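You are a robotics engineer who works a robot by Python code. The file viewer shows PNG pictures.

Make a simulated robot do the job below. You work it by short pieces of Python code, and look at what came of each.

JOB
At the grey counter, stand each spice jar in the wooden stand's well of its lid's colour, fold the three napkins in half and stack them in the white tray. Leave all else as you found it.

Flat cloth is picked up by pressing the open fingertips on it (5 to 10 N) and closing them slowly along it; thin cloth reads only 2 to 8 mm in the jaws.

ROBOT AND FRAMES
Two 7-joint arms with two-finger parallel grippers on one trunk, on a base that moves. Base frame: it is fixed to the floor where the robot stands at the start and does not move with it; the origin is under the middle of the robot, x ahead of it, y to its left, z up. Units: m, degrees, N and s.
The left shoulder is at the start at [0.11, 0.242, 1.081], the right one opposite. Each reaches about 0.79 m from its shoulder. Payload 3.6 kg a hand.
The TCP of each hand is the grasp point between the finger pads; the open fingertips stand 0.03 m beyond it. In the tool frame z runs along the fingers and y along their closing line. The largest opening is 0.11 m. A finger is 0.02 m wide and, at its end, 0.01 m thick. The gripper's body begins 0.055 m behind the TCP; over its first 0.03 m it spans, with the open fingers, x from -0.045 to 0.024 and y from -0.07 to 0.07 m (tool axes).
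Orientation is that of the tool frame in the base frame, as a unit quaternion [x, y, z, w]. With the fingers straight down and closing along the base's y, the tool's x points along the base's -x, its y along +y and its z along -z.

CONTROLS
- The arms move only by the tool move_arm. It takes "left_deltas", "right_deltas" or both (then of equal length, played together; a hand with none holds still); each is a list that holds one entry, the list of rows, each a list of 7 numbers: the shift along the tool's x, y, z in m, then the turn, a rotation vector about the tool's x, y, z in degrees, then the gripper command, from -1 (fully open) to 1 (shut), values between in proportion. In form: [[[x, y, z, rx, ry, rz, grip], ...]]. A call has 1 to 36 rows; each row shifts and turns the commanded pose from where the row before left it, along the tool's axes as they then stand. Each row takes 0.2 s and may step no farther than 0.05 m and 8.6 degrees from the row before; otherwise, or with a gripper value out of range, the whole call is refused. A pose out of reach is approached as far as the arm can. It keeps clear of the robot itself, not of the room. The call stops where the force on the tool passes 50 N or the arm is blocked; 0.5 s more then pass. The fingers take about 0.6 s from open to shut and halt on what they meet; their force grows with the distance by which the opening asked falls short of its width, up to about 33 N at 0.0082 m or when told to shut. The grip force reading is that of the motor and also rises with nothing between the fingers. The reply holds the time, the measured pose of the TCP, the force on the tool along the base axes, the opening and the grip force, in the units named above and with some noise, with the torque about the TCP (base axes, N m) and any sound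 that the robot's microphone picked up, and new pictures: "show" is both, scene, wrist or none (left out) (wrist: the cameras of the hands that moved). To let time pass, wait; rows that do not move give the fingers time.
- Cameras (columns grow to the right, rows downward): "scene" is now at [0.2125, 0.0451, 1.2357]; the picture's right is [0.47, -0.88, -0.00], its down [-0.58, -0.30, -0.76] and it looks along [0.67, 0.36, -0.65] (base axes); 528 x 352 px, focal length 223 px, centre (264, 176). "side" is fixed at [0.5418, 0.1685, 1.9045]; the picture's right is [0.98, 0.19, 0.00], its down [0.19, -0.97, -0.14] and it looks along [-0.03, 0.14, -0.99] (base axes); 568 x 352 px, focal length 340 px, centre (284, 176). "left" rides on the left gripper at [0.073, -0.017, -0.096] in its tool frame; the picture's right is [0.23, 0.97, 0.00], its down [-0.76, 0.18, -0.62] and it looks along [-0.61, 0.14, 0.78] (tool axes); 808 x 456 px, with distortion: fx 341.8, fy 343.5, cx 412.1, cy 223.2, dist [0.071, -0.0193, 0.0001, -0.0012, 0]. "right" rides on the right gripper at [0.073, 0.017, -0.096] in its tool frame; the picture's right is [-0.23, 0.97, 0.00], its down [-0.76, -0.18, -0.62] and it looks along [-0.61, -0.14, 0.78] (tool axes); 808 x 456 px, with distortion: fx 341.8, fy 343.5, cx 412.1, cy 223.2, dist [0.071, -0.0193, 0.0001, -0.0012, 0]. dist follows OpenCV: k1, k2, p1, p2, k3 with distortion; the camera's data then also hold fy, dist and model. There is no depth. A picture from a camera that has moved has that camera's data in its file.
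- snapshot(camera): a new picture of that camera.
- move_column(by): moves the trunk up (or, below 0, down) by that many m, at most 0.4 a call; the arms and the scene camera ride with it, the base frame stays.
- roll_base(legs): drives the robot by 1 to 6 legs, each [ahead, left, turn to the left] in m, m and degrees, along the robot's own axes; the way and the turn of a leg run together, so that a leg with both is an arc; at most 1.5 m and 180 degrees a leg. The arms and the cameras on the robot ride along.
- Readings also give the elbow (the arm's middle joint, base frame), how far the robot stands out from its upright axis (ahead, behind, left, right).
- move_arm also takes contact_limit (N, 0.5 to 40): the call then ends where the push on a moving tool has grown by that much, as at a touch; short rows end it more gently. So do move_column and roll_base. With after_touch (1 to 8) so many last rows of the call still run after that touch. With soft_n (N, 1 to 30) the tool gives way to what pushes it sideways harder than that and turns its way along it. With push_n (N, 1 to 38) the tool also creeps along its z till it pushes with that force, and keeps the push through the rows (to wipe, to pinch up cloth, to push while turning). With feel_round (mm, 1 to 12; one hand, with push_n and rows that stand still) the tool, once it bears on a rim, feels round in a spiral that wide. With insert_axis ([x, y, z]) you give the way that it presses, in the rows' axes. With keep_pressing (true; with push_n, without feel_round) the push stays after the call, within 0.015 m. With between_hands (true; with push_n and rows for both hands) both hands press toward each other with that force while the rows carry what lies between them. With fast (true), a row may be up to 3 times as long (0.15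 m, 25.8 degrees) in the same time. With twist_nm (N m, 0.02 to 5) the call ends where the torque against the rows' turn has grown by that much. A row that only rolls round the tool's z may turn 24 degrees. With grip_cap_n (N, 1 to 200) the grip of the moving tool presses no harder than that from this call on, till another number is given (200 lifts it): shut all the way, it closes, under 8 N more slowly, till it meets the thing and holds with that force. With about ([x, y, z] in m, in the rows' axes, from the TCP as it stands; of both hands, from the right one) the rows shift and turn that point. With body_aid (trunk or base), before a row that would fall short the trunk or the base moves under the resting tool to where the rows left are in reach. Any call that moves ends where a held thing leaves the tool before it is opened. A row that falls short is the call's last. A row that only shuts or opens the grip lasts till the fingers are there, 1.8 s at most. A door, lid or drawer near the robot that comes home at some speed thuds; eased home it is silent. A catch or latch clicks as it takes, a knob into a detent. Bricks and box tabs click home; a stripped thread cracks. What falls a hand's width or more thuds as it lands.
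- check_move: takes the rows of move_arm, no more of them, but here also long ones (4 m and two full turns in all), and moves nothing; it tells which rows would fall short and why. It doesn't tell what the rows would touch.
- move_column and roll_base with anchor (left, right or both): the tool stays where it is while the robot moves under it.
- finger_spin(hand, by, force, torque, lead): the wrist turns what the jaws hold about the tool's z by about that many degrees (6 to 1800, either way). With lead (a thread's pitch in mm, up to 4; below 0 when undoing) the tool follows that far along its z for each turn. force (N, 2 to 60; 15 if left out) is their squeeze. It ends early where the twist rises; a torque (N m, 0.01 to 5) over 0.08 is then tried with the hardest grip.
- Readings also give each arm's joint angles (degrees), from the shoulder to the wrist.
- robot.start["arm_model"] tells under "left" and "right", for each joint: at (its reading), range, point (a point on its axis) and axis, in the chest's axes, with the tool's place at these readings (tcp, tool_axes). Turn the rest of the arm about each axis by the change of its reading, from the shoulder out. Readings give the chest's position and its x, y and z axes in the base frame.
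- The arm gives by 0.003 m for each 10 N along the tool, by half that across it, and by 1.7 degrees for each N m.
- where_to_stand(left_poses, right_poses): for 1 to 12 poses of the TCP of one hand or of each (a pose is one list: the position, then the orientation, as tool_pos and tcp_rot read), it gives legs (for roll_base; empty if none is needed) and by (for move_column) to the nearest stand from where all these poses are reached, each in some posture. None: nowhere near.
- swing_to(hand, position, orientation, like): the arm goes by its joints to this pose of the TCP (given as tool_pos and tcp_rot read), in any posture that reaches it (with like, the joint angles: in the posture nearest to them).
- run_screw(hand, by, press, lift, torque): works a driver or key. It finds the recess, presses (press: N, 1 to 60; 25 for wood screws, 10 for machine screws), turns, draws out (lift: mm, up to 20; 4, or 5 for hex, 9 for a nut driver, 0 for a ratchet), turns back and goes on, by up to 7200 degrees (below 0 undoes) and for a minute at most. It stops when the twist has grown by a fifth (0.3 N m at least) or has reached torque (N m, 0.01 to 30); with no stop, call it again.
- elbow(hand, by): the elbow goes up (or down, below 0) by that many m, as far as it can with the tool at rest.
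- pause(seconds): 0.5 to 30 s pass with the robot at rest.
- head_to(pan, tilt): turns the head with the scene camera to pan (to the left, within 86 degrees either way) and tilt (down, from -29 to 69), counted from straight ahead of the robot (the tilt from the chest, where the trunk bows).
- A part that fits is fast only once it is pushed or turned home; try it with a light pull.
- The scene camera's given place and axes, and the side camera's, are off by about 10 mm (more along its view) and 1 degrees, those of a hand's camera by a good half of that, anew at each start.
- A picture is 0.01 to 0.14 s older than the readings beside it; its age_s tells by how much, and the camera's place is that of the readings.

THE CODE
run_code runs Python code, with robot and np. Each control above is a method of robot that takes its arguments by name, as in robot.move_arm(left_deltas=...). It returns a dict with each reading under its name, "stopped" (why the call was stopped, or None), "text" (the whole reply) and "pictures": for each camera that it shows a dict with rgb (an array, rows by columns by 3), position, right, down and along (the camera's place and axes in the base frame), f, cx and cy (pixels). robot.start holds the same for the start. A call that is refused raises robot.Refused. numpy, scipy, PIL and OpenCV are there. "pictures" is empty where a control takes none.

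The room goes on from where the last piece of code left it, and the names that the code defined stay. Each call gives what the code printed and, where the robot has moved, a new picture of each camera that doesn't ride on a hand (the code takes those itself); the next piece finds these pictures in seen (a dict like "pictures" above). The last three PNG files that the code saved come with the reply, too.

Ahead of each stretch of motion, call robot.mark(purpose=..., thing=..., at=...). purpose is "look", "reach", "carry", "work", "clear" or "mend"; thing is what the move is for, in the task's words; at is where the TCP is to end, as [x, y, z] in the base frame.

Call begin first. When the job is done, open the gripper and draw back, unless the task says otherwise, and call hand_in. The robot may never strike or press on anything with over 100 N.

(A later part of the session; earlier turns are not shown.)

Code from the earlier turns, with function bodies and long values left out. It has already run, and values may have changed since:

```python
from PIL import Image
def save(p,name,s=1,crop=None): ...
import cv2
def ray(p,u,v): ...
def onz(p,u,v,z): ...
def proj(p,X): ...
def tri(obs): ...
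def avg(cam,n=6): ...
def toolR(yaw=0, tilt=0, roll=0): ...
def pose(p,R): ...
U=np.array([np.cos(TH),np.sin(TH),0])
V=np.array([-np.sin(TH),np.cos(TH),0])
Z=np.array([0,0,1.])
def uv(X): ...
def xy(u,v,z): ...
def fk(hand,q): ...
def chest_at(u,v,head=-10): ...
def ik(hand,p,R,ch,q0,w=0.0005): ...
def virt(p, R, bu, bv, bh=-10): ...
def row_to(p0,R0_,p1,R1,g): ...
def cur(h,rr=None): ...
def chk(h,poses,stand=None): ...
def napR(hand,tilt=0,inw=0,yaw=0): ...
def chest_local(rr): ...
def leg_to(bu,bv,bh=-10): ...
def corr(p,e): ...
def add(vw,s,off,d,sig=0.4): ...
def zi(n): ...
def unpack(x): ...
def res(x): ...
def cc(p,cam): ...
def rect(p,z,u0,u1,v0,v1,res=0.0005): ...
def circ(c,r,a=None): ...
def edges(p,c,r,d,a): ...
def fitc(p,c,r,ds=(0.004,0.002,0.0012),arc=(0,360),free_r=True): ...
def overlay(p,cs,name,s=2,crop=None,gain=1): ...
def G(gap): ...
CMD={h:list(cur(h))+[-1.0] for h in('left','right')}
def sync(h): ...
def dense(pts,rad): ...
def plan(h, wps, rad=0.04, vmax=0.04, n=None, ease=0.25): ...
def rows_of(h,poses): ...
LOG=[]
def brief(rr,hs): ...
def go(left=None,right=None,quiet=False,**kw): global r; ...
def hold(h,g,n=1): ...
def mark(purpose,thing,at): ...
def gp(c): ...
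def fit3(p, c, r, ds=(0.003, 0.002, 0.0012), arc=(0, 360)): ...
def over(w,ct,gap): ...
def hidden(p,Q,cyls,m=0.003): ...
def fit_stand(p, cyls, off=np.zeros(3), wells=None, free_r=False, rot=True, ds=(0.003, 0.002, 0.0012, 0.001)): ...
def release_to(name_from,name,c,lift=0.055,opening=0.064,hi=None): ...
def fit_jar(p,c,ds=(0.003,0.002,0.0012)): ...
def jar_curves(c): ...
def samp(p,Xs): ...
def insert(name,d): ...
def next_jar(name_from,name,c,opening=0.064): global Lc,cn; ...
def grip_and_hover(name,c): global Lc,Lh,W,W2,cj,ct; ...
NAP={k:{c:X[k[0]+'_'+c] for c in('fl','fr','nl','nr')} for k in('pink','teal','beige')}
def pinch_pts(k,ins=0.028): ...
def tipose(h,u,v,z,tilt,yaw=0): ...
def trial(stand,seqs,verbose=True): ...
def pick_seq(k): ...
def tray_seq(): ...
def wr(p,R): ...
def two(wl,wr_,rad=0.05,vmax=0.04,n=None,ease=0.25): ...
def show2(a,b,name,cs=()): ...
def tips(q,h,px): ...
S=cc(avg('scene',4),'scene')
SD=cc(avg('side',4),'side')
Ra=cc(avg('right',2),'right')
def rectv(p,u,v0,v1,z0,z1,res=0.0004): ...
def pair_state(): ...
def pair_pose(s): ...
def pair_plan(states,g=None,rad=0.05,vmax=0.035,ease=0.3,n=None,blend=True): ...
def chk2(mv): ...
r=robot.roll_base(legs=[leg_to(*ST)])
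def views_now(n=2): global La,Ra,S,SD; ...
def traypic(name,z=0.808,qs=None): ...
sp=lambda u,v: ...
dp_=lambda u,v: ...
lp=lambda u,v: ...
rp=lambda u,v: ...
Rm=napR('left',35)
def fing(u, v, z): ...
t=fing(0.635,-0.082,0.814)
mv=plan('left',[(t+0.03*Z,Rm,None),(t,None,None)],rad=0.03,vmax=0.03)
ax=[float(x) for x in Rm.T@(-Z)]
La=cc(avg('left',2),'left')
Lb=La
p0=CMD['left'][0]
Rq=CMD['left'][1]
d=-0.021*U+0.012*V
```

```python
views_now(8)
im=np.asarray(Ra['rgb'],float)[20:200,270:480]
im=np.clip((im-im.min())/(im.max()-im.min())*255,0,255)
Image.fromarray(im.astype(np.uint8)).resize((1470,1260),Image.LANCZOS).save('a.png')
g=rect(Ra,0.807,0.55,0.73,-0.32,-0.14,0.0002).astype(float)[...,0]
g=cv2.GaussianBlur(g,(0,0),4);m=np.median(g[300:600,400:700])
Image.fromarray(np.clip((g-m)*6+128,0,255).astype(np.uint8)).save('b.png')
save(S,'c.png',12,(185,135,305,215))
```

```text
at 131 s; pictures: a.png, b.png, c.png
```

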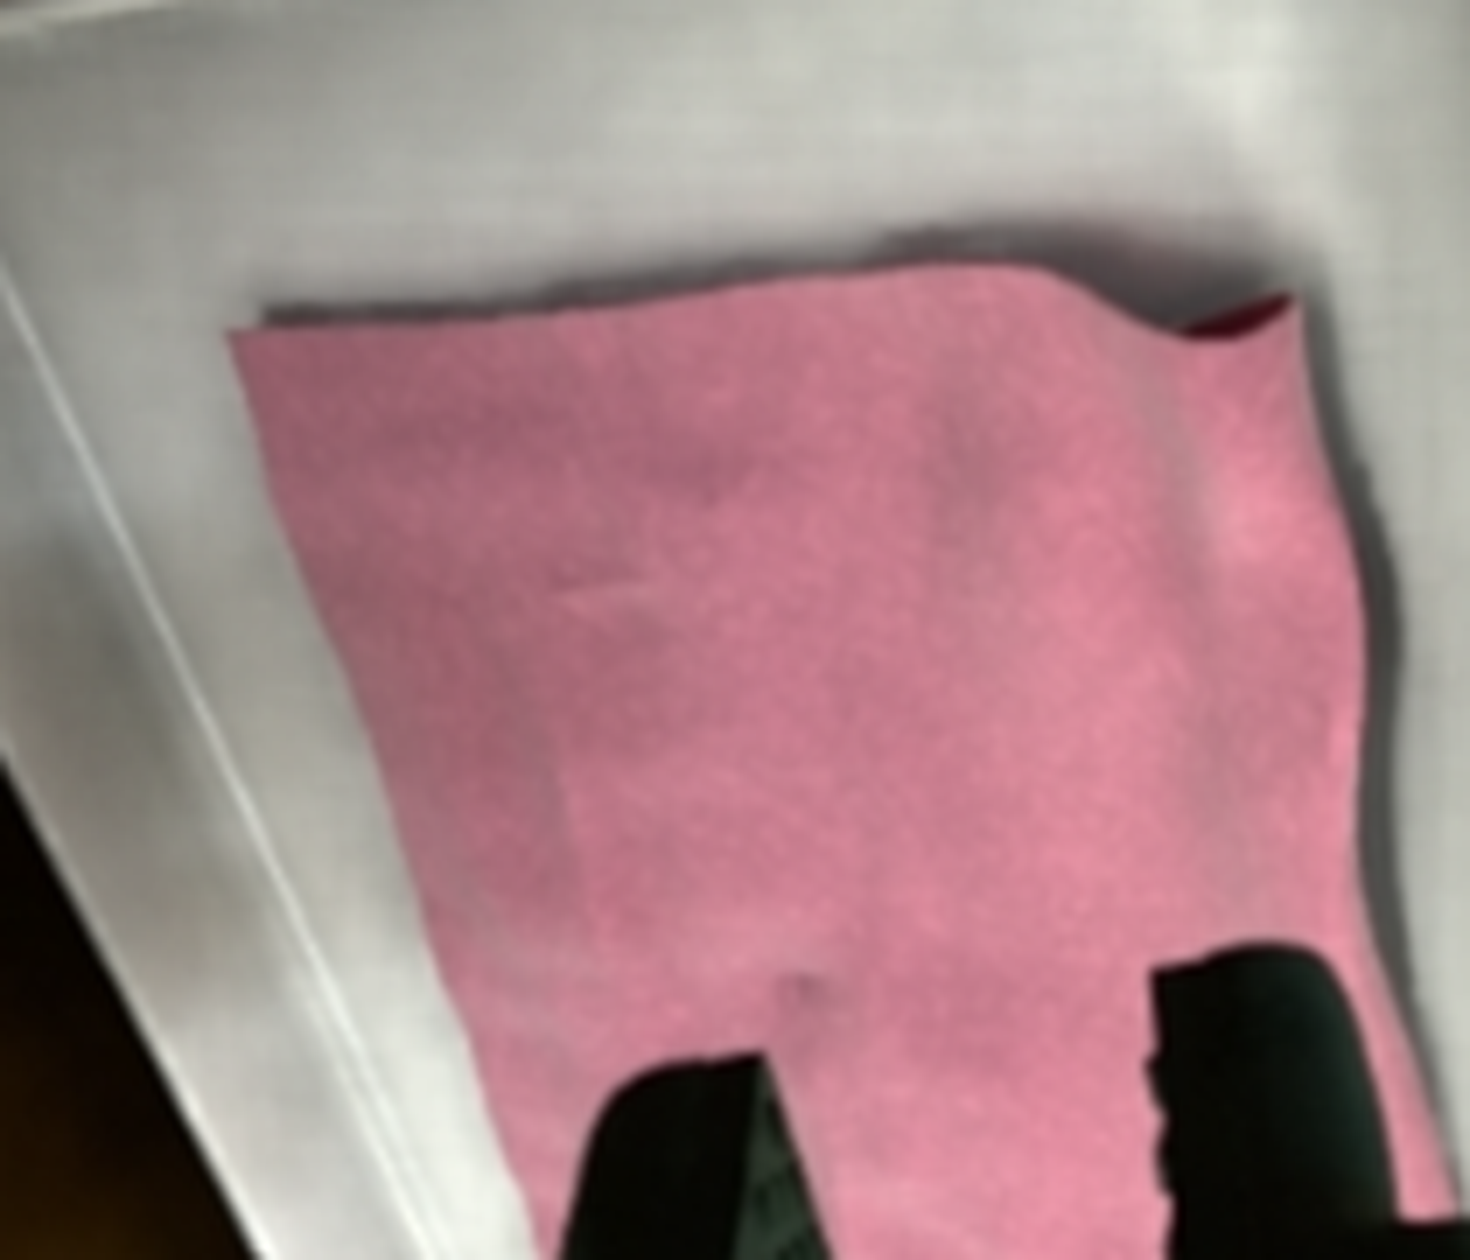

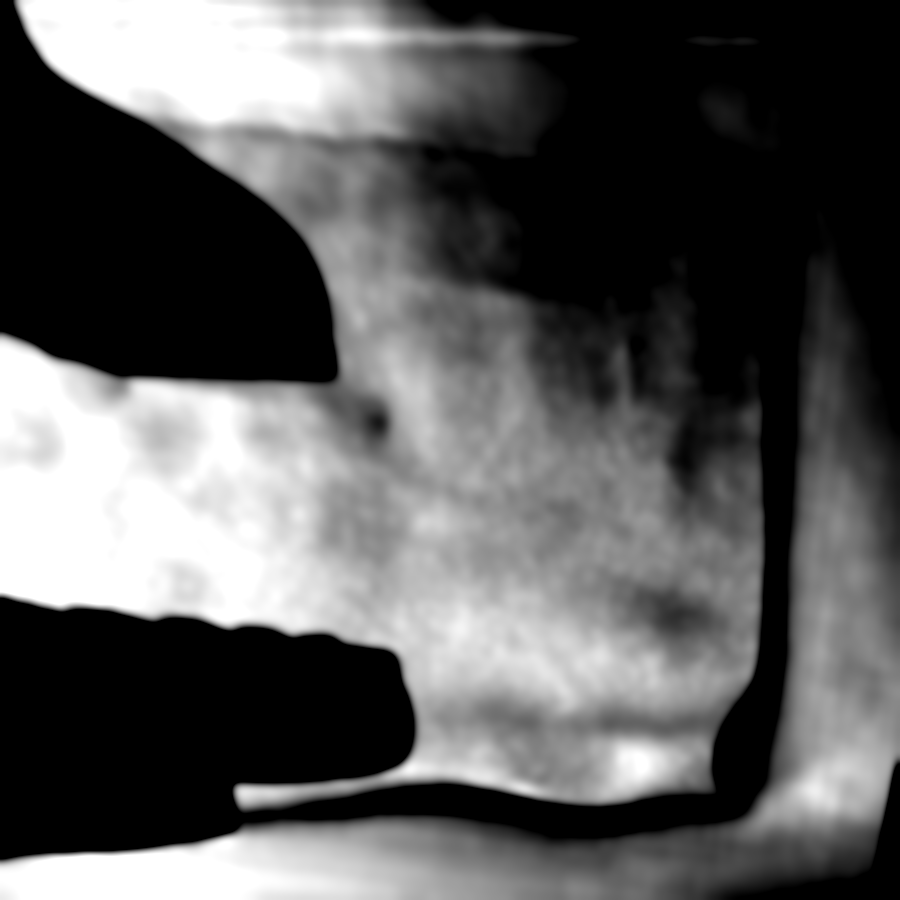

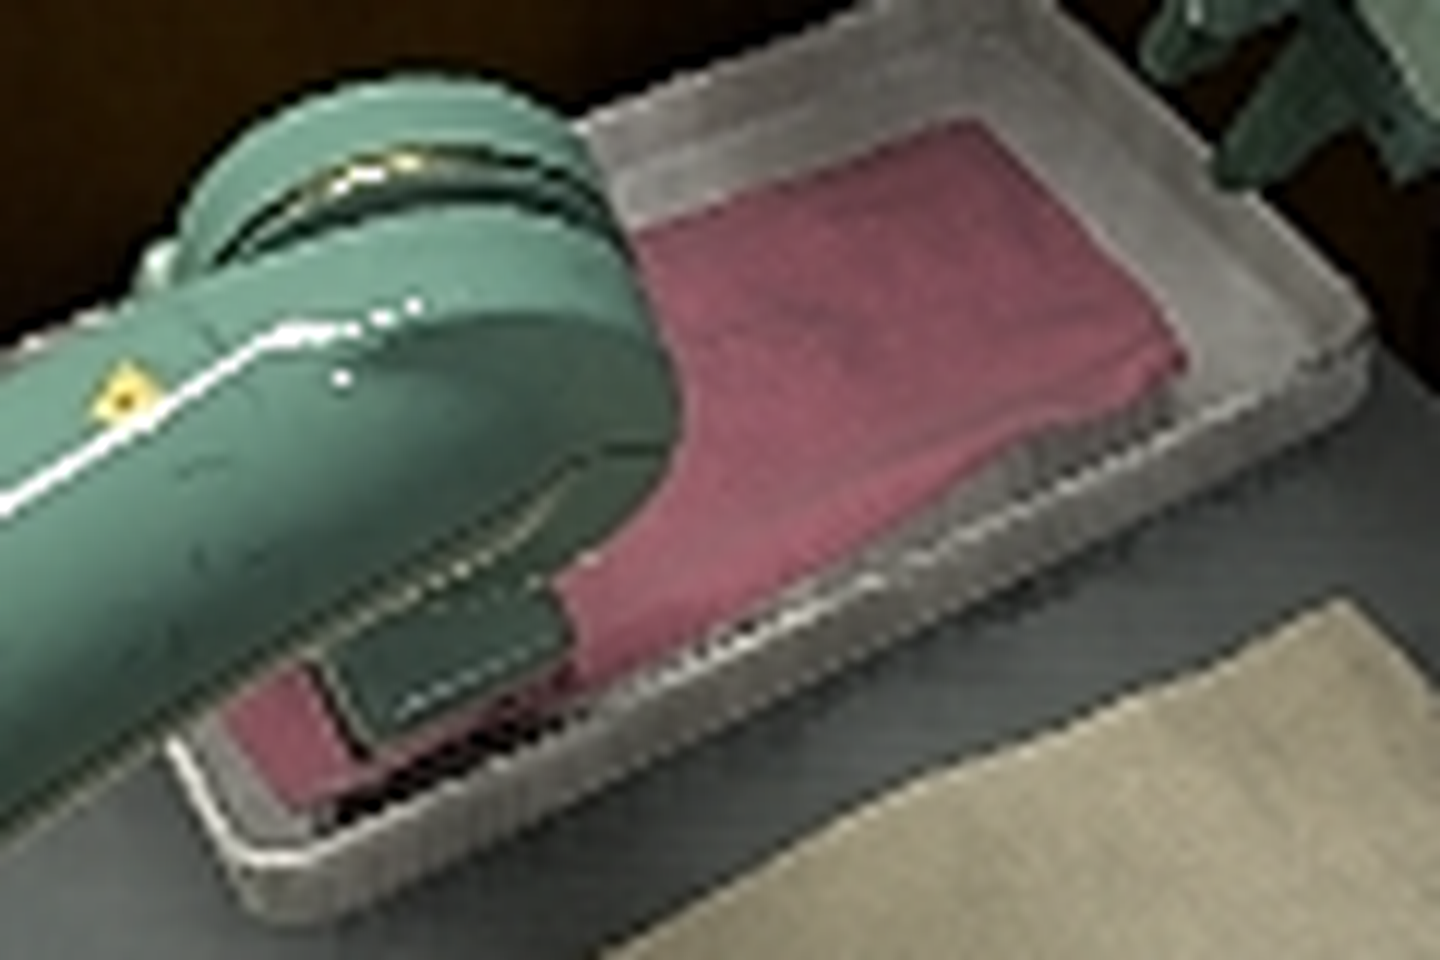

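```python
TIPC={'left':np.array([0.0055,0.0025,0.03]),'right':np.array([0.006,-0.001,0.03])}
def natpose(h,u,v,z,tilt=30,yaw=0):
    R=toolR(-10+yaw,tilt);return xy(u,v,z)-R@TIPC[h],R
CH0=chest_local(r)
ST2=(0.09,0.085,-18)
seq={h:[natpose(h,u,v+dv*sg,z) for u,dv,z in((0.688,0,0.86),(0.688,0,0.806),(0.688,0.016,0.806),(0.60,0.016,0.93),(0.69,0.016,1.07),(0.585,0.016,0.93),(0.688,0.016,0.815))] for h,v,sg in(('left',-0.081,-1),('right',-0.266,1))}
trial(ST2,seq)
rows={}
for h in seq:
    p,R=cur(h);rows[h]=[]
    for p1,R1 in seq[h]:
        p1,R1=virt(p1,R1,*ST2);rows[h].append([float(x) for x in row_to(p,R,p1,R1,0.9)]);p,R=p1,R1
print(robot.check_move(left_deltas=[rows['left']],right_deltas=[rows['right']])['text'])
for k in('teal','beige'):
    n=NAP[k];sq={}
    for h,c,sg in(('left','fl',-1),('right','fr',1)):
        a=uv(n[c]);sq[h]=[natpose(h,a[0]-0.012+du,a[1]+sg*0.03,z,t) for du,z,t in((0,0.85,20),(0,0.802,20),(0.0,1.08,20))]
    print(k);trial(ST2,sq)
```

```text
left ([69, -18, -62, 44, 46, -95, 92], np.float64(0.0), [0.43, 0.16, 1.06])
    left ([68, -21, -66, 33, 42, -81, 88], np.float64(0.0), [0.42, 0.15, 1.05])
    left ([76, -23, -90, 28, 63, -74, 92], np.float64(0.004), [0.42, 0.14, 1.08])
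    left ([90, -11, -92, 71, 87, -106, 126], np.float64(0.0), [0.47, 0.19, 1.14])
    left ([104, -18, -80, 42, 94, -107, 101], np.float64(0.0), [0.46, 0.16, 1.22])
    left ([92, -11, -94, 75, 89, -107, 130], np.float64(0.0), [0.47, 0.19, 1.15])
    left ([77, -23, -90, 28, 65, -75, 92], np.float64(0.003), [0.42, 0.14, 1.08])
  (0.09, 0.085, -18) left left hand would fall short: row 3, 7 (row 3: joint 2 at its end (1 is at the shoulder); short by 0.007 m and 0.0 degrees; the last pose is in reach with the trunk moved by -0.1 m; with body_aid the robot looks for a place from whi
    right ([55, 34, -43, 82, 67, -87, 47], np.float64(0.0), [0.31, -0.35, 1.02])
    right ([52, 32, -45, 76, 61, -77, 42], np.float64(0.0), [0.3, -0.34, 1.0])
    right ([52, 31, -45, 78, 60, -78, 45], np.float64(0.0), [0.31, -0.33, 1.0])
    right ([55, 49, -45, 111, 80, -100, 69], np.float64(0.0), [0.26, -0.41, 1.05])
    right ([81, 36, -46, 86, 94, -116, 66], np.float64(0.0), [0.36, -0.36, 1.12])
    right ([55, 52, -46, 115, 80, -99, 71], np.float64(0.0), [0.25, -0.41, 1.06])
    right ([56, 34, -53, 79, 63, -76, 48], np.float64(0.0), [0.31, -0.34, 1.02])
  (0.09, 0.085, -18) right every row is in reach
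left hand would fall short: row 3, 7 (row 3: joint 2 at its end (1 is at the shoulder); short by 0.007 m and 0.0 degrees; the last pose is in reach with the trunk moved by -0.1 m; with body_aid the robot looks for a place from which the rows are in reach)
teal
    left ([60, 59, -78, 138, 75, -107, 120], np.float64(0.0), [0.37, 0.55, 1.07])
    left ([54, 57, -81, 133, 64, -100, 116], np.float64(0.0), [0.36, 0.54, 1.05])
    left ([111, 59, -78, 140, 134, -123, 131], np.float64(0.0), [0.4, 0.55, 1.23])
  (0.09, 0.085, -18) left left hand would fall short: row 3 (row 3: joint 4 at its end (1 is at the shoulder); short by 0.128 m and 0.0 degrees; another posture of the arm reaches the last pose; with body_aid the robot looks for a place from which the rows
    right ([13, -23, -37, 111, 26, -138, 70], np.float64(0.0), [0.19, -0.03, 0.91])
    right ([13, -16, -40, 106, 25, -127, 70], np.float64(0.0), [0.18, -0.06, 0.89])
    right ([34, -23, -41, 125, 56, -164, 96], np.float64(0.058), [0.28, -0.04, 0.94])
  (0.09, 0.085, -18) right right hand would fall short: row 1, 2, 3 (row 1: the arm would meet the other arm; short by 0.233 m and 58.0 degrees; another posture of the arm reaches the last pose; with body_aid the robot looks for a place from which the rows 
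beige
    left ([26, -23, -45, 95, 35, -143, 104], np.float64(0.0), [0.27, 0.17, 0.93])
    left ([27, -17, -49, 90, 34, -132, 103], np.float64(0.0), [0.28, 0.19, 0.92])
    left ([106, -4, -78, 97, 130, -135, 156], np.float64(0.0), [0.49, 0.23, 1.23])
  (0.09, 0.085, -18) left every row is in reach
    right ([42, 62, -51, 126, 77, -95, 76], np.float64(0.0), [0.19, -0.44, 1.06])
    right ([37, 60, -53, 121, 68, -88, 73], np.float64(0.0), [0.19, -0.43, 1.04])
    right ([90, 65, -57, 128, 129, -124, 95], np.float64(0.0), [0.24, -0.45, 1.18])
  (0.09, 0.085, -18) right every row is in reach
at 131 s; pictures: scene, side
```

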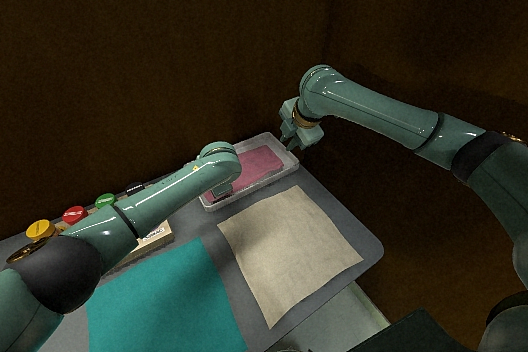

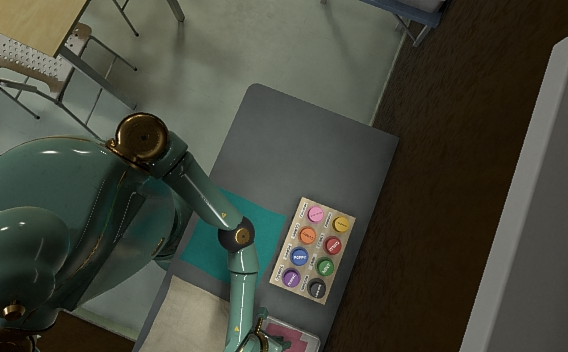

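```python
ST2=(0.10,0.08,-26)
trial(ST2,seq,verbose=False)
p0=CMD['left'][0]
mark('mend','pink napkin',seq['left'][1][0])
go(left=plan('left',[(p0+0.075*Z-0.02*U,None,None)],vmax=0.035))
r=robot.roll_base(legs=[leg_to(*ST2)])
print(r['stopped'],uv(r['robot x, y, heading'][:2]+[0]),r['robot x, y, heading'],r['stands out'])
for h in CMD: sync(h)
brief(r,['left','right'])
OP2=0.032
tl=natpose('left',0.686,-0.081,0.832);tr=natpose('right',0.68,-0.266,0.832)
mv=two([(tl[0]+0.06*Z-0.03*U,tl[1],G(OP2)),(tl[0],None,None)],[(tr[0]+0.06*Z-0.03*U-0.02*V,tr[1],G(OP2)),(tr[0],None,None)],rad=0.03)
print(len(mv['left']),chk2(mv))
for a,b in zip(mv['left'][::2],mv['right'][::2]): print(uv(a[0]),uv(b[0]))
```

```text
(0.1, 0.08, -26) left every row is in reach
  (0.1, 0.08, -26) right every row is in reach
t 131.7 stopped: None
  left uvz [ 0.5912 -0.0647  0.9169] err [ 0.0005  0.0001 -0.0008] 0.0 F [-0.1, 0.1, 0.0] gap 0.0201 gf 0.1 elb [0.412 0.216 1.058] q [72, -7, -75, 69, 60, -109, 24]
  ! left joints allow a turn about the tool's z of: [200.0, -170.0]
None [0.0949 0.0831 0.    ] [0.1079, 0.0654, -25.8] [0.62, 0.33, 0.3, 0.55]
t 133.3 stopped: None
  left uvz [ 0.6292 -0.1415  0.9175] err [0. 0. 0.] 0.0 F [-0.1, 0.1, 0.0] gap 0.0201 gf 0.1 elb [0.48  0.156 1.058] q [72, -7, -76, 69, 60, -109, 24]
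  right uvz [ 0.5577 -0.3441  0.9436] err [0. 0. 0.] 0.0 F [0.2, -0.2, 0.3] gap 0.0201 gf 0.0 elb [ 0.211 -0.437  1.072] q [62, 51, -53, 103, 85, -96, -28]
19 every row is in reach
[ 0.6295 -0.1406  0.9175] [ 0.559  -0.3432  0.9432]
[ 0.6307 -0.1362  0.9178] [ 0.5655 -0.3385  0.9415]
[ 0.633  -0.1283  0.9182] [ 0.577  -0.3303  0.9383]
[ 0.6354 -0.1198  0.9187] [ 0.5896 -0.3213  0.9349]
[ 0.6379 -0.1113  0.9191] [ 0.6021 -0.3123  0.9314]
[ 0.6405 -0.1035  0.9188] [ 0.6146 -0.3033  0.928 ]
[ 0.6433 -0.0969  0.9172] [ 0.6261 -0.2951  0.9238]
[ 0.6465 -0.0915  0.9142] [ 0.6363 -0.2879  0.9171]
[ 0.6654 -0.0835  0.8815] [ 0.6611 -0.2711  0.8792]
[ 0.6758 -0.0835  0.8607] [ 0.6702 -0.265   0.861 ]
at 133 s; pictures: scene, side
```

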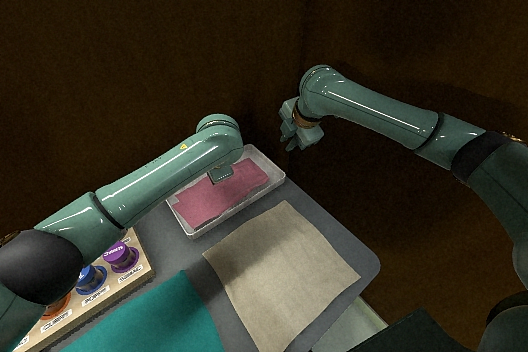

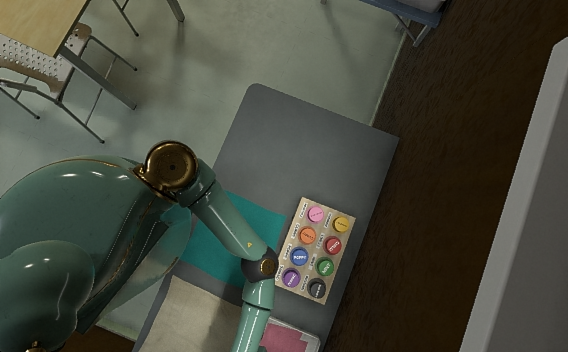

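```python
views_now(3);V133=(La,Ra,S,SD);traypic('c.png',0.807)
go(**mv)
views_now(3)
show2(La,Ra,'a.png');traypic('b.png',0.807)
```

```text
t 137.5 stopped: None
  left uvz [ 0.6765 -0.0836  0.8602] err [ 0.0007 -0.0001 -0.0005] 0.3 F [0.1, 0.2, 0.2] gap 0.0321 gf 0.1 elb [0.456 0.177 1.004] q [59, -5, -56, 63, 44, -105, 99]
  right uvz [ 0.6706 -0.2651  0.8606] err [ 0.0004 -0.0001 -0.0004] 0.1 F [0.2, -0.1, 0.8] gap 0.032 gf 0.0 elb [ 0.296 -0.341  1.015] q [59, 25, -52, 75, 64, -80, 44]
  ! left joints allow a turn about the tool's z of: [290.0, -90.0]
  ! right joints allow a turn about the tool's z of: [170.0, -220.0]
at 137 s; pictures: scene, side, c.png, a.png, b.png
```

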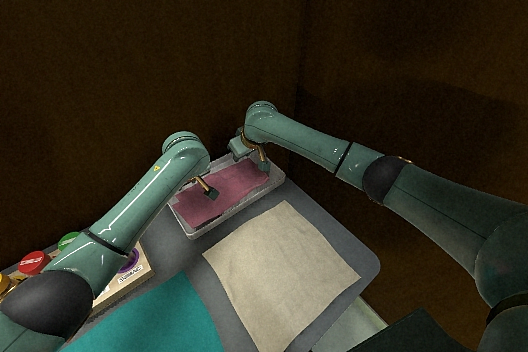

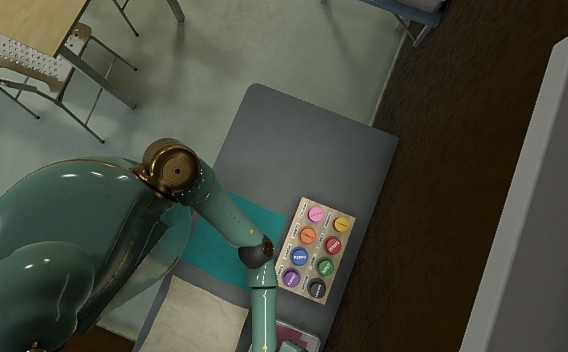

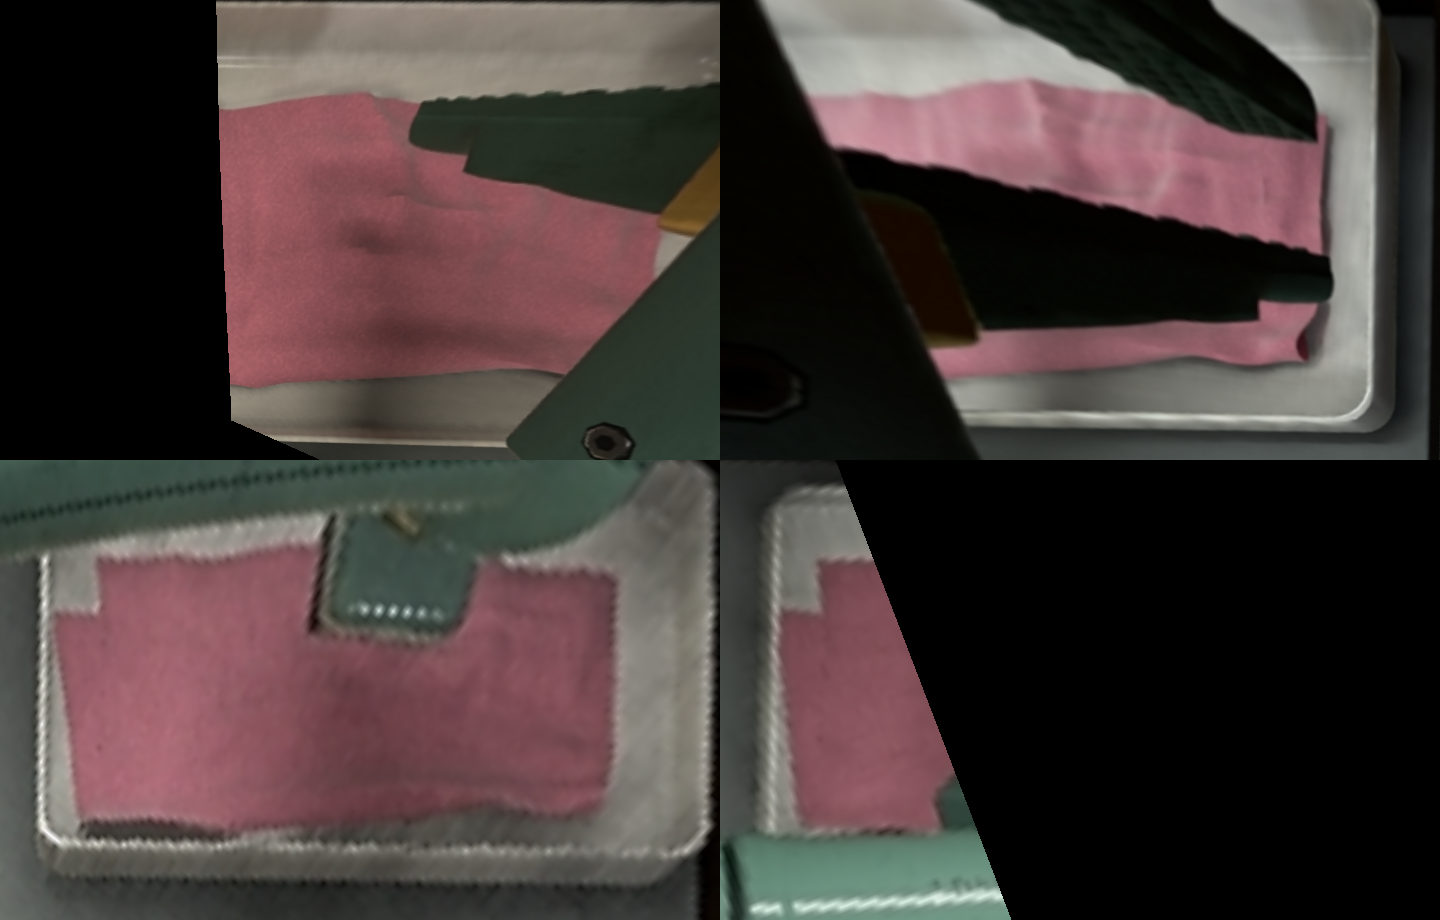

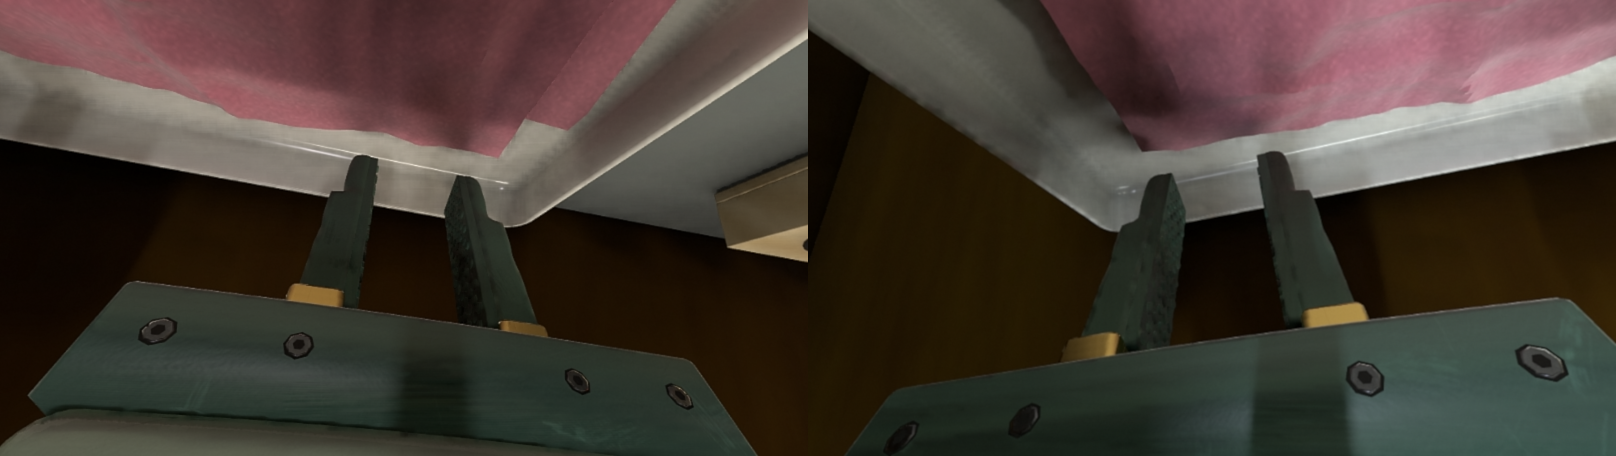

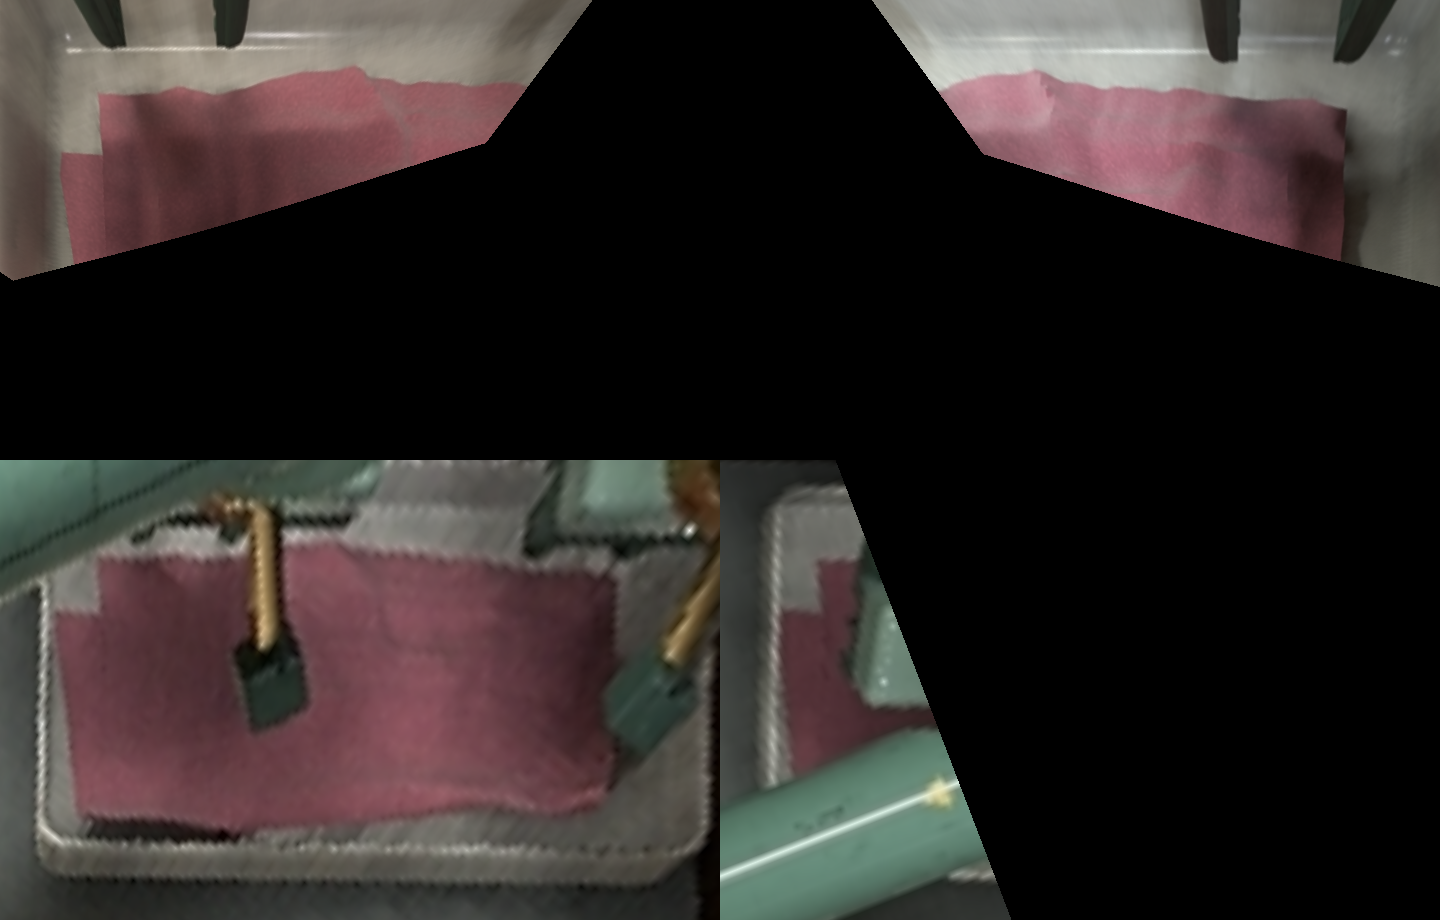

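```python
tl=natpose('left',0.685,-0.073,0.811);tr=natpose('right',0.680,-0.272,0.811)
mark('mend','pink napkin',tl[0]-0.005*Z)
go(**two([(tl[0],tl[1],None)],[(tr[0],tr[1],None)],n=3))
axn=[float(x) for x in tl[1].T@(-Z)]
go(left=hold('left',G(OP2),8),right=hold('right',G(OP2),8),push_n=6,insert_axis=axn)
def contact(h): p,R=cur(h);return uv(p+R@TIPC[h])
print(contact('left'),contact('right'))
views_now(2);show2(La,Ra,'a.png')
Image.fromarray(np.hstack([rect(La,contact('left')[2],0.62,0.74,-0.15,0.0,0.0002),rect(Ra,contact('right')[2],0.62,0.74,-0.33,-0.18,0.0002)])).save('b.png')
```

```text
t 138.5 stopped: None
  left uvz [ 0.6753 -0.0755  0.8391] err [ 0.0005  0.     -0.0006] 0.3 F [0.0, 0.2, 0.2] gap 0.0321 gf 0.0 elb [0.454 0.185 0.996] q [58, -4, -57, 63, 42, -102, 99]
  right uvz [ 0.6704 -0.2712  0.8397] err [ 0.0002 -0.0002 -0.0003] 0.2 F [0.4, -0.2, 0.7] gap 0.032 gf 0.1 elb [ 0.293 -0.338  1.009] q [58, 25, -52, 72, 62, -76, 41]
  ! left joints allow a turn about the tool's z of: [290.0, -90.0]
  ! right joints allow a turn about the tool's z of: [180.0, -220.0]
t 140.6 stopped: None
  left uvz [ 0.6753 -0.0766  0.8382] err [ 0.0005 -0.0011 -0.0015] 0.4 F [0.4, 0.3, 6.6] gap 0.0291 gf 0.1 elb [0.453 0.184 0.996] q [58, -4, -57, 63, 42, -101, 98]
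  right uvz [ 0.6702 -0.271   0.8367] err [ 0.0001 -0.     -0.0033] 0.5 F [-0.7, -0.4, 7.0] gap 0.032 gf 0.0 elb [ 0.293 -0.337  1.008] q [58, 25, -52, 71, 62, -75, 40]
  ! left joints allow a turn about the tool's z of: [290.0, -90.0]
  ! right joints allow a turn about the tool's z of: [180.0, -220.0]
[ 0.6855 -0.0743  0.8095] [ 0.6802 -0.2719  0.8078]
at 141 s; pictures: scene, side, a.png, b.png
```

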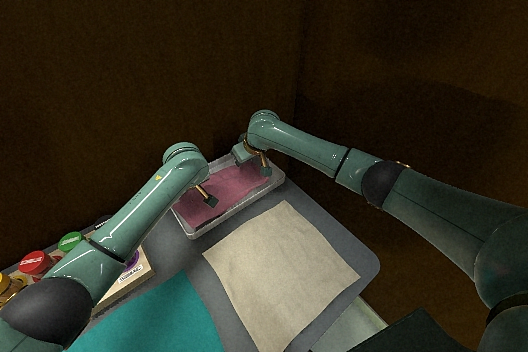

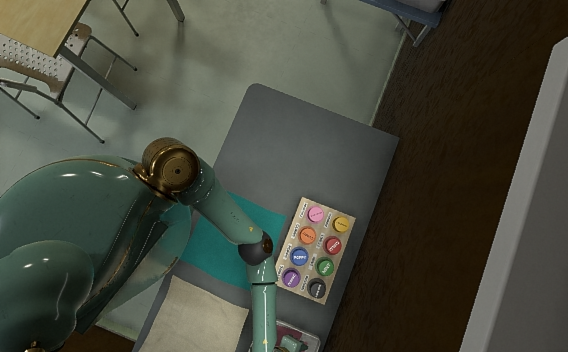

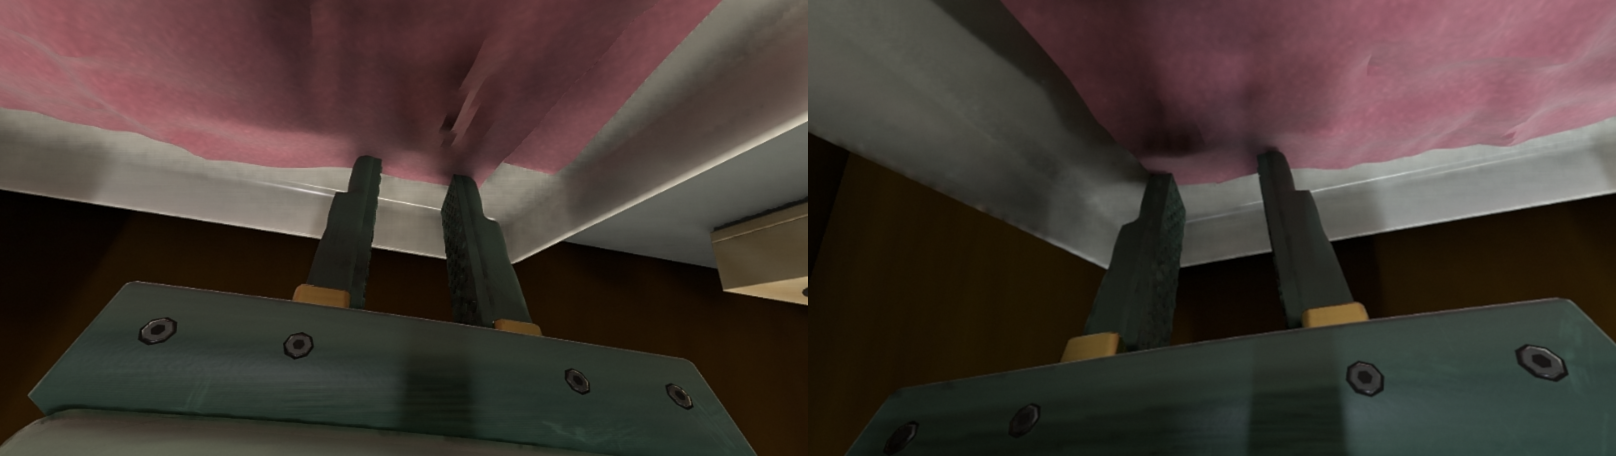

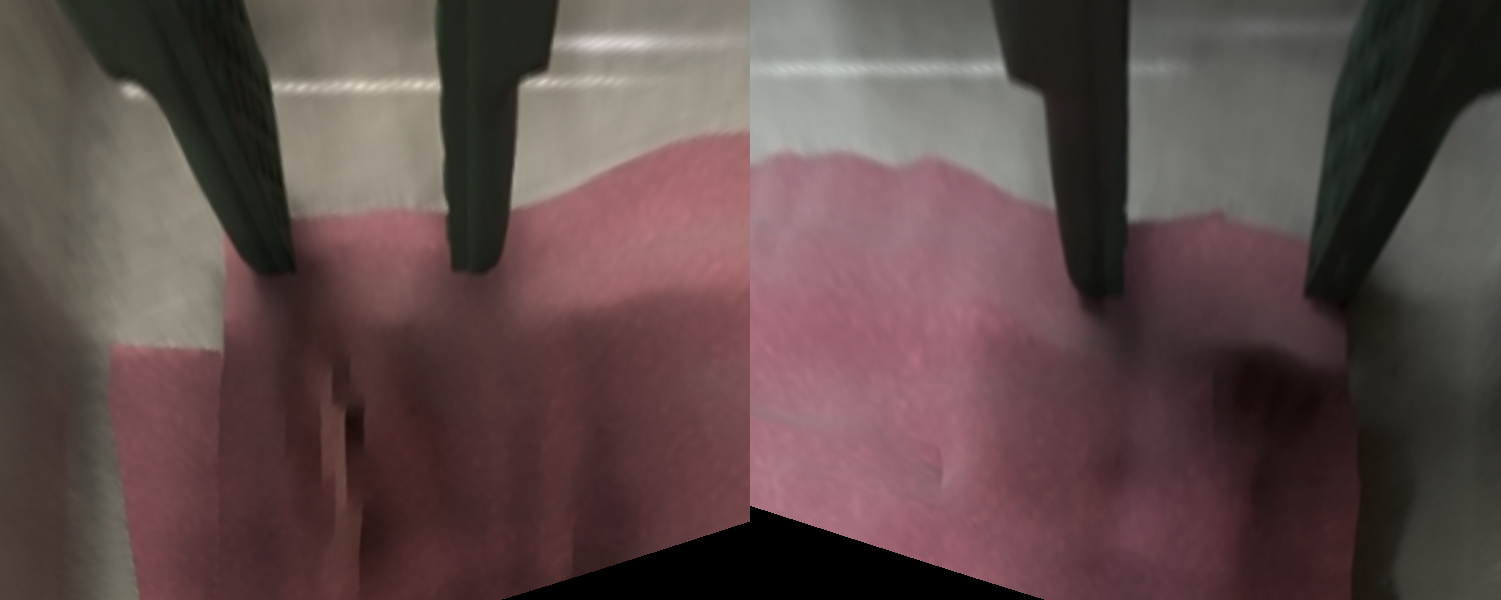

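```python
def pinch_rows(op,inward=True,n=7):
    out={}
    for h,sg in(('left',-1),('right',1)):
        p,R=CMD[h][:2];y=R[:,1]*np.sign(R[:,1]@V) if inward else np.zeros(3);ps=[]
        for i in range(1,n+1):
            gp_=op*(1-i/n)
            ps.append((p+sg*y*(op-max(gp_,0.003))/2,R,G(gp_)))
        out[h]=ps+[ps[-1]]*2
    return out
mv=pinch_rows(OP2,n=6);print(chk2(mv))
mark('mend','pink napkin',mv['left'][-1][0])
go(**mv,push_n=6,insert_axis=axn)
print(contact('left'),contact('right'))
views_now(2);show2(La,Ra,'a.png');save(S,'b.png',10,(160,130,300,250))
```

```text
every row is in reach
t 142.5 stopped: None
  left uvz [ 0.6749 -0.0905  0.838 ] err [-0.0003  0.0006 -0.0003] 0.2 F [-0.1, 1.3, 5.6] gap 0.0 gf 25.8 elb [0.452 0.169 1.003] q [59, -7, -58, 58, 40, -99, 98]
  right uvz [ 0.6699 -0.2567  0.8373] err [-0.0003 -0.0001  0.0005] 0.6 F [0.3, -1.2, 5.7] gap 0.0019 gf 32.8 elb [ 0.294 -0.332  1.005] q [57, 24, -53, 73, 60, -76, 43]
  ! left joints allow a turn about the tool's z of: [280.0, -90.0]
  ! right joints allow a turn about the tool's z of: [170.0, -220.0]
[ 0.6852 -0.0881  0.8093] [ 0.68   -0.2578  0.8084]
at 142 s; pictures: scene, side, a.png, b.png
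```

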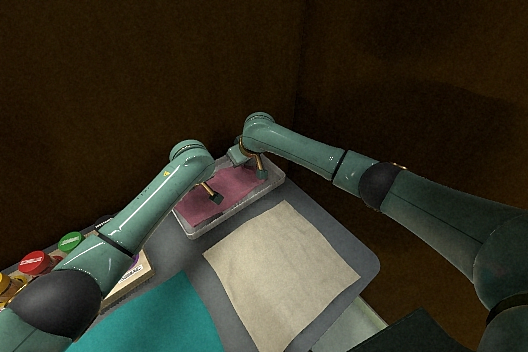

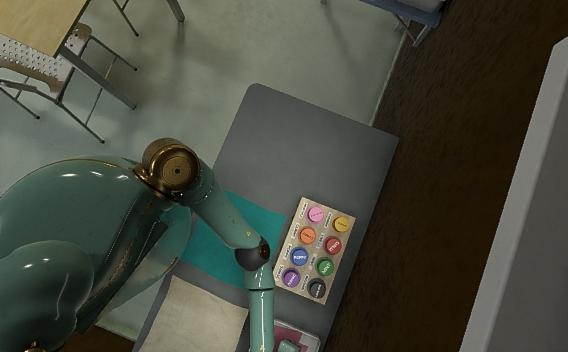

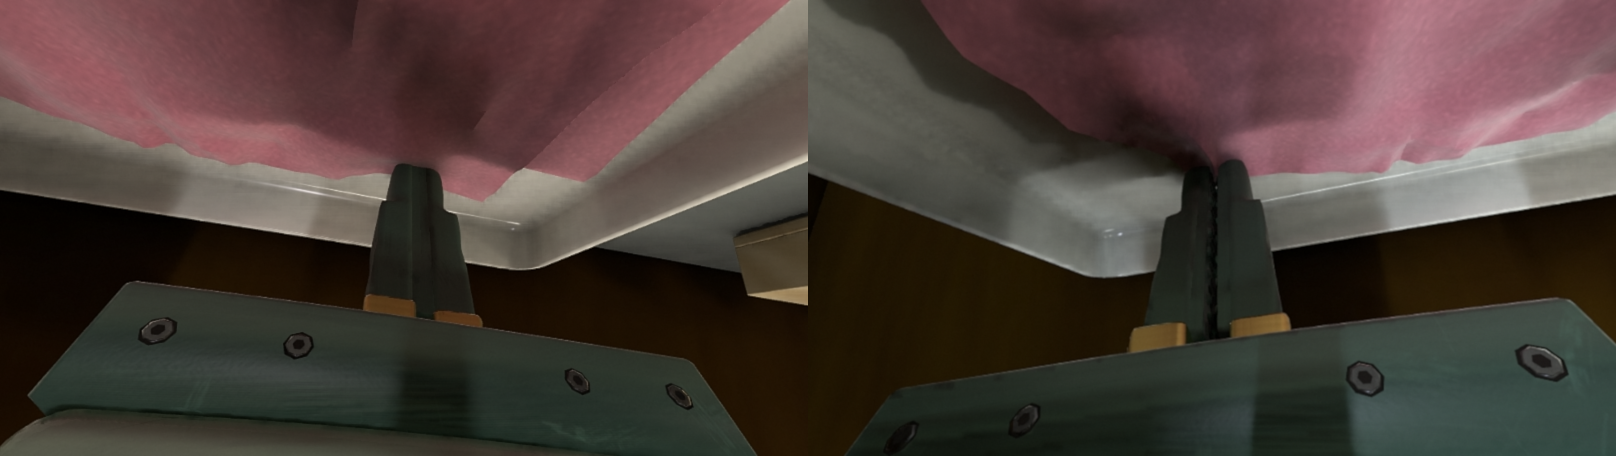

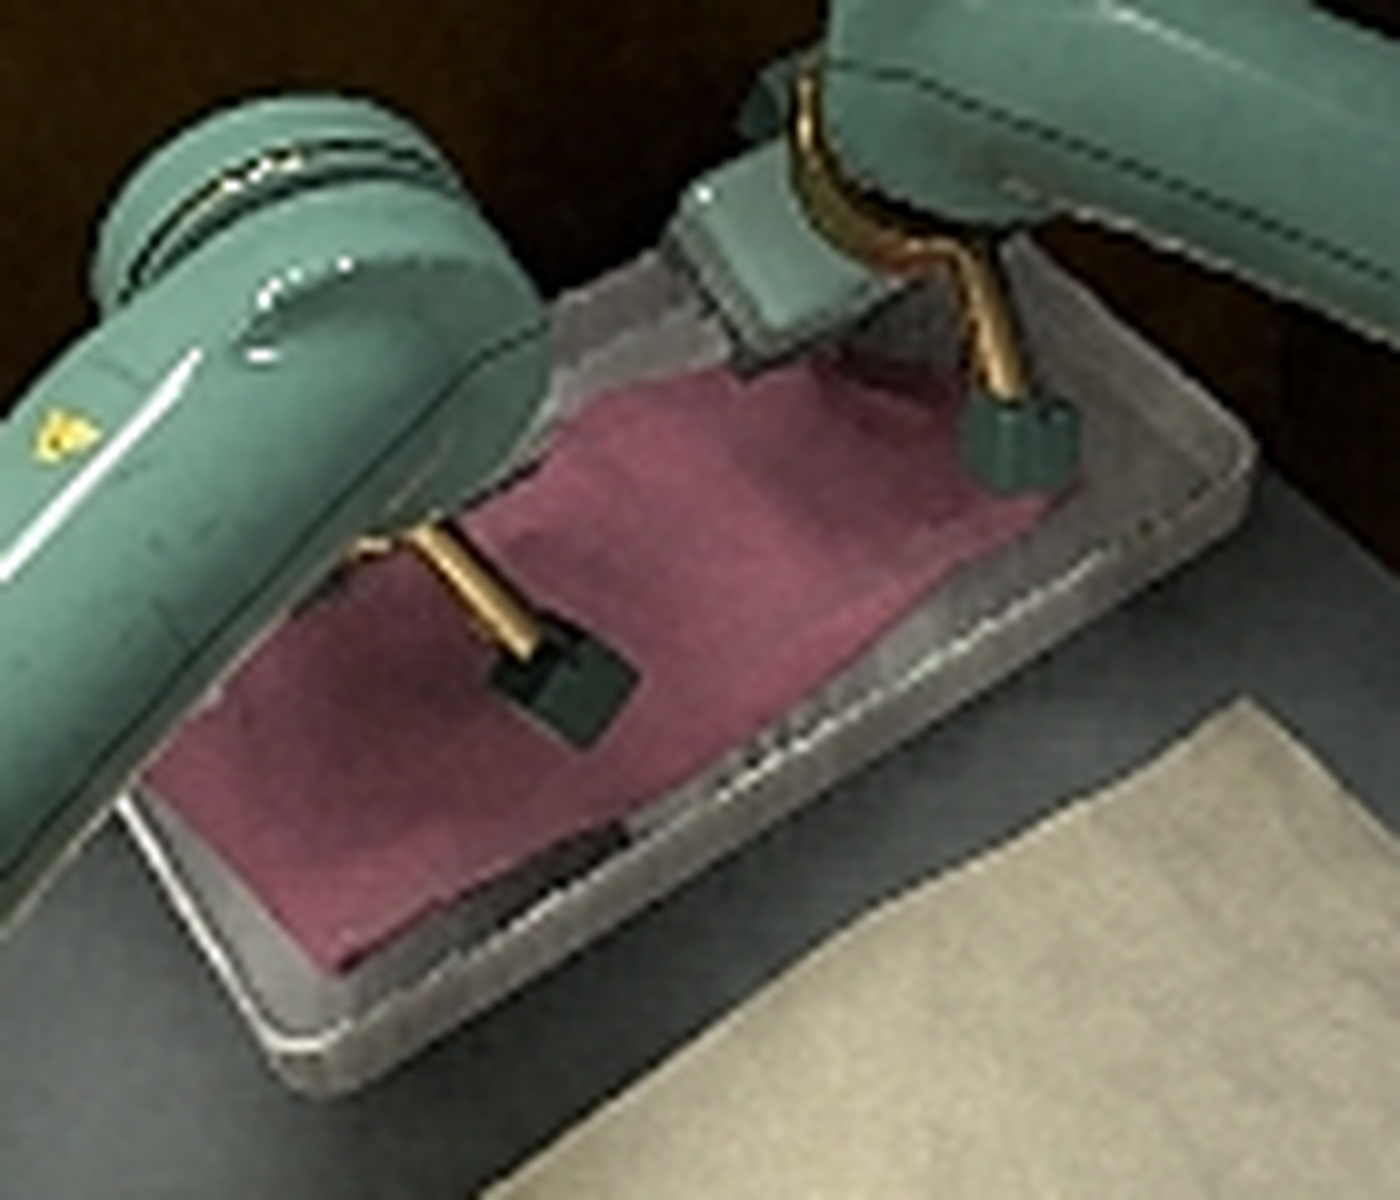

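```python
for x in LOG:
    if x['time'] in (95.5,97.0,98.4,106.2,138.5,140.6,142.5) or x is LOG[-1] or x is LOG[-2]:
        for h in('left','right'):
            p,R=cur(h,x);F=np.array(x[h+'_contact_force']);T=np.array(x[h+'_wrist_torque'])
            print(x['time'],h,'F tool',(R.T@F).round(1),'T tool',(R.T@T).round(3),'y slope deg',round(float(np.degrees(np.arcsin(R[2,1]))),2))
save(La,'a.png',4,(250,60,620,260));save(Ra,'b.png',4,(220,60,590,260))
```

```text
95.5 left F tool [ 0.2  0.1 -0. ] T tool [ 0.014 -0.033 -0.   ] y slope deg 0.02
95.5 right F tool [ 0.1 -0.3 -0.2] T tool [-0.055 -0.019 -0.01 ] y slope deg -0.02
97.0 left F tool [ 0.2  0.1 -0. ] T tool [ 0.011 -0.043 -0.   ] y slope deg 0.02
97.0 right F tool [ 0.1 -0.1 -0.1] T tool [-0.026 -0.025 -0.01 ] y slope deg -0.03
98.4 left F tool [ 0.8 -0.5 -6.8] T tool [ 0.104 -0.042 -0.   ] y slope deg -0.07
98.4 right F tool [ 1.2  0.3 -7.2] T tool [0.034 0.064 0.   ] y slope deg -0.11
106.2 left F tool [-0.1 -3.7 -7. ] T tool [ 0.072 -0.046 -0.   ] y slope deg -0.29
106.2 right F tool [ 0.5 -0.9 -8.6] T tool [-0.043  0.09  -0.05 ] y slope deg 0.0
138.5 left F tool [-0.1  0.2 -0.2] T tool [ 0.032  0.004 -0.007] y slope deg 0.03
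138.5 right F tool [-0.7 -0.1 -0.4] T tool [-0.041  0.117 -0.011] y slope deg 0.04
140.6 left F tool [-3.6  0.3 -5.5] T tool [ 0.123 -0.035 -0.059] y slope deg -0.21
140.6 right F tool [-3.  -0.5 -6.4] T tool [-0.099  0.027  0.023] y slope deg 0.31
142.5 left F tool [-2.5  1.3 -5. ] T tool [ 0.024 -0.023  0.009] y slope deg -0.12
142.5 right F tool [-3.3 -1.1 -4.6] T tool [-0.008  0.041 -0.007] y slope deg -0.2
at 142 s; pictures: a.png, b.png
```

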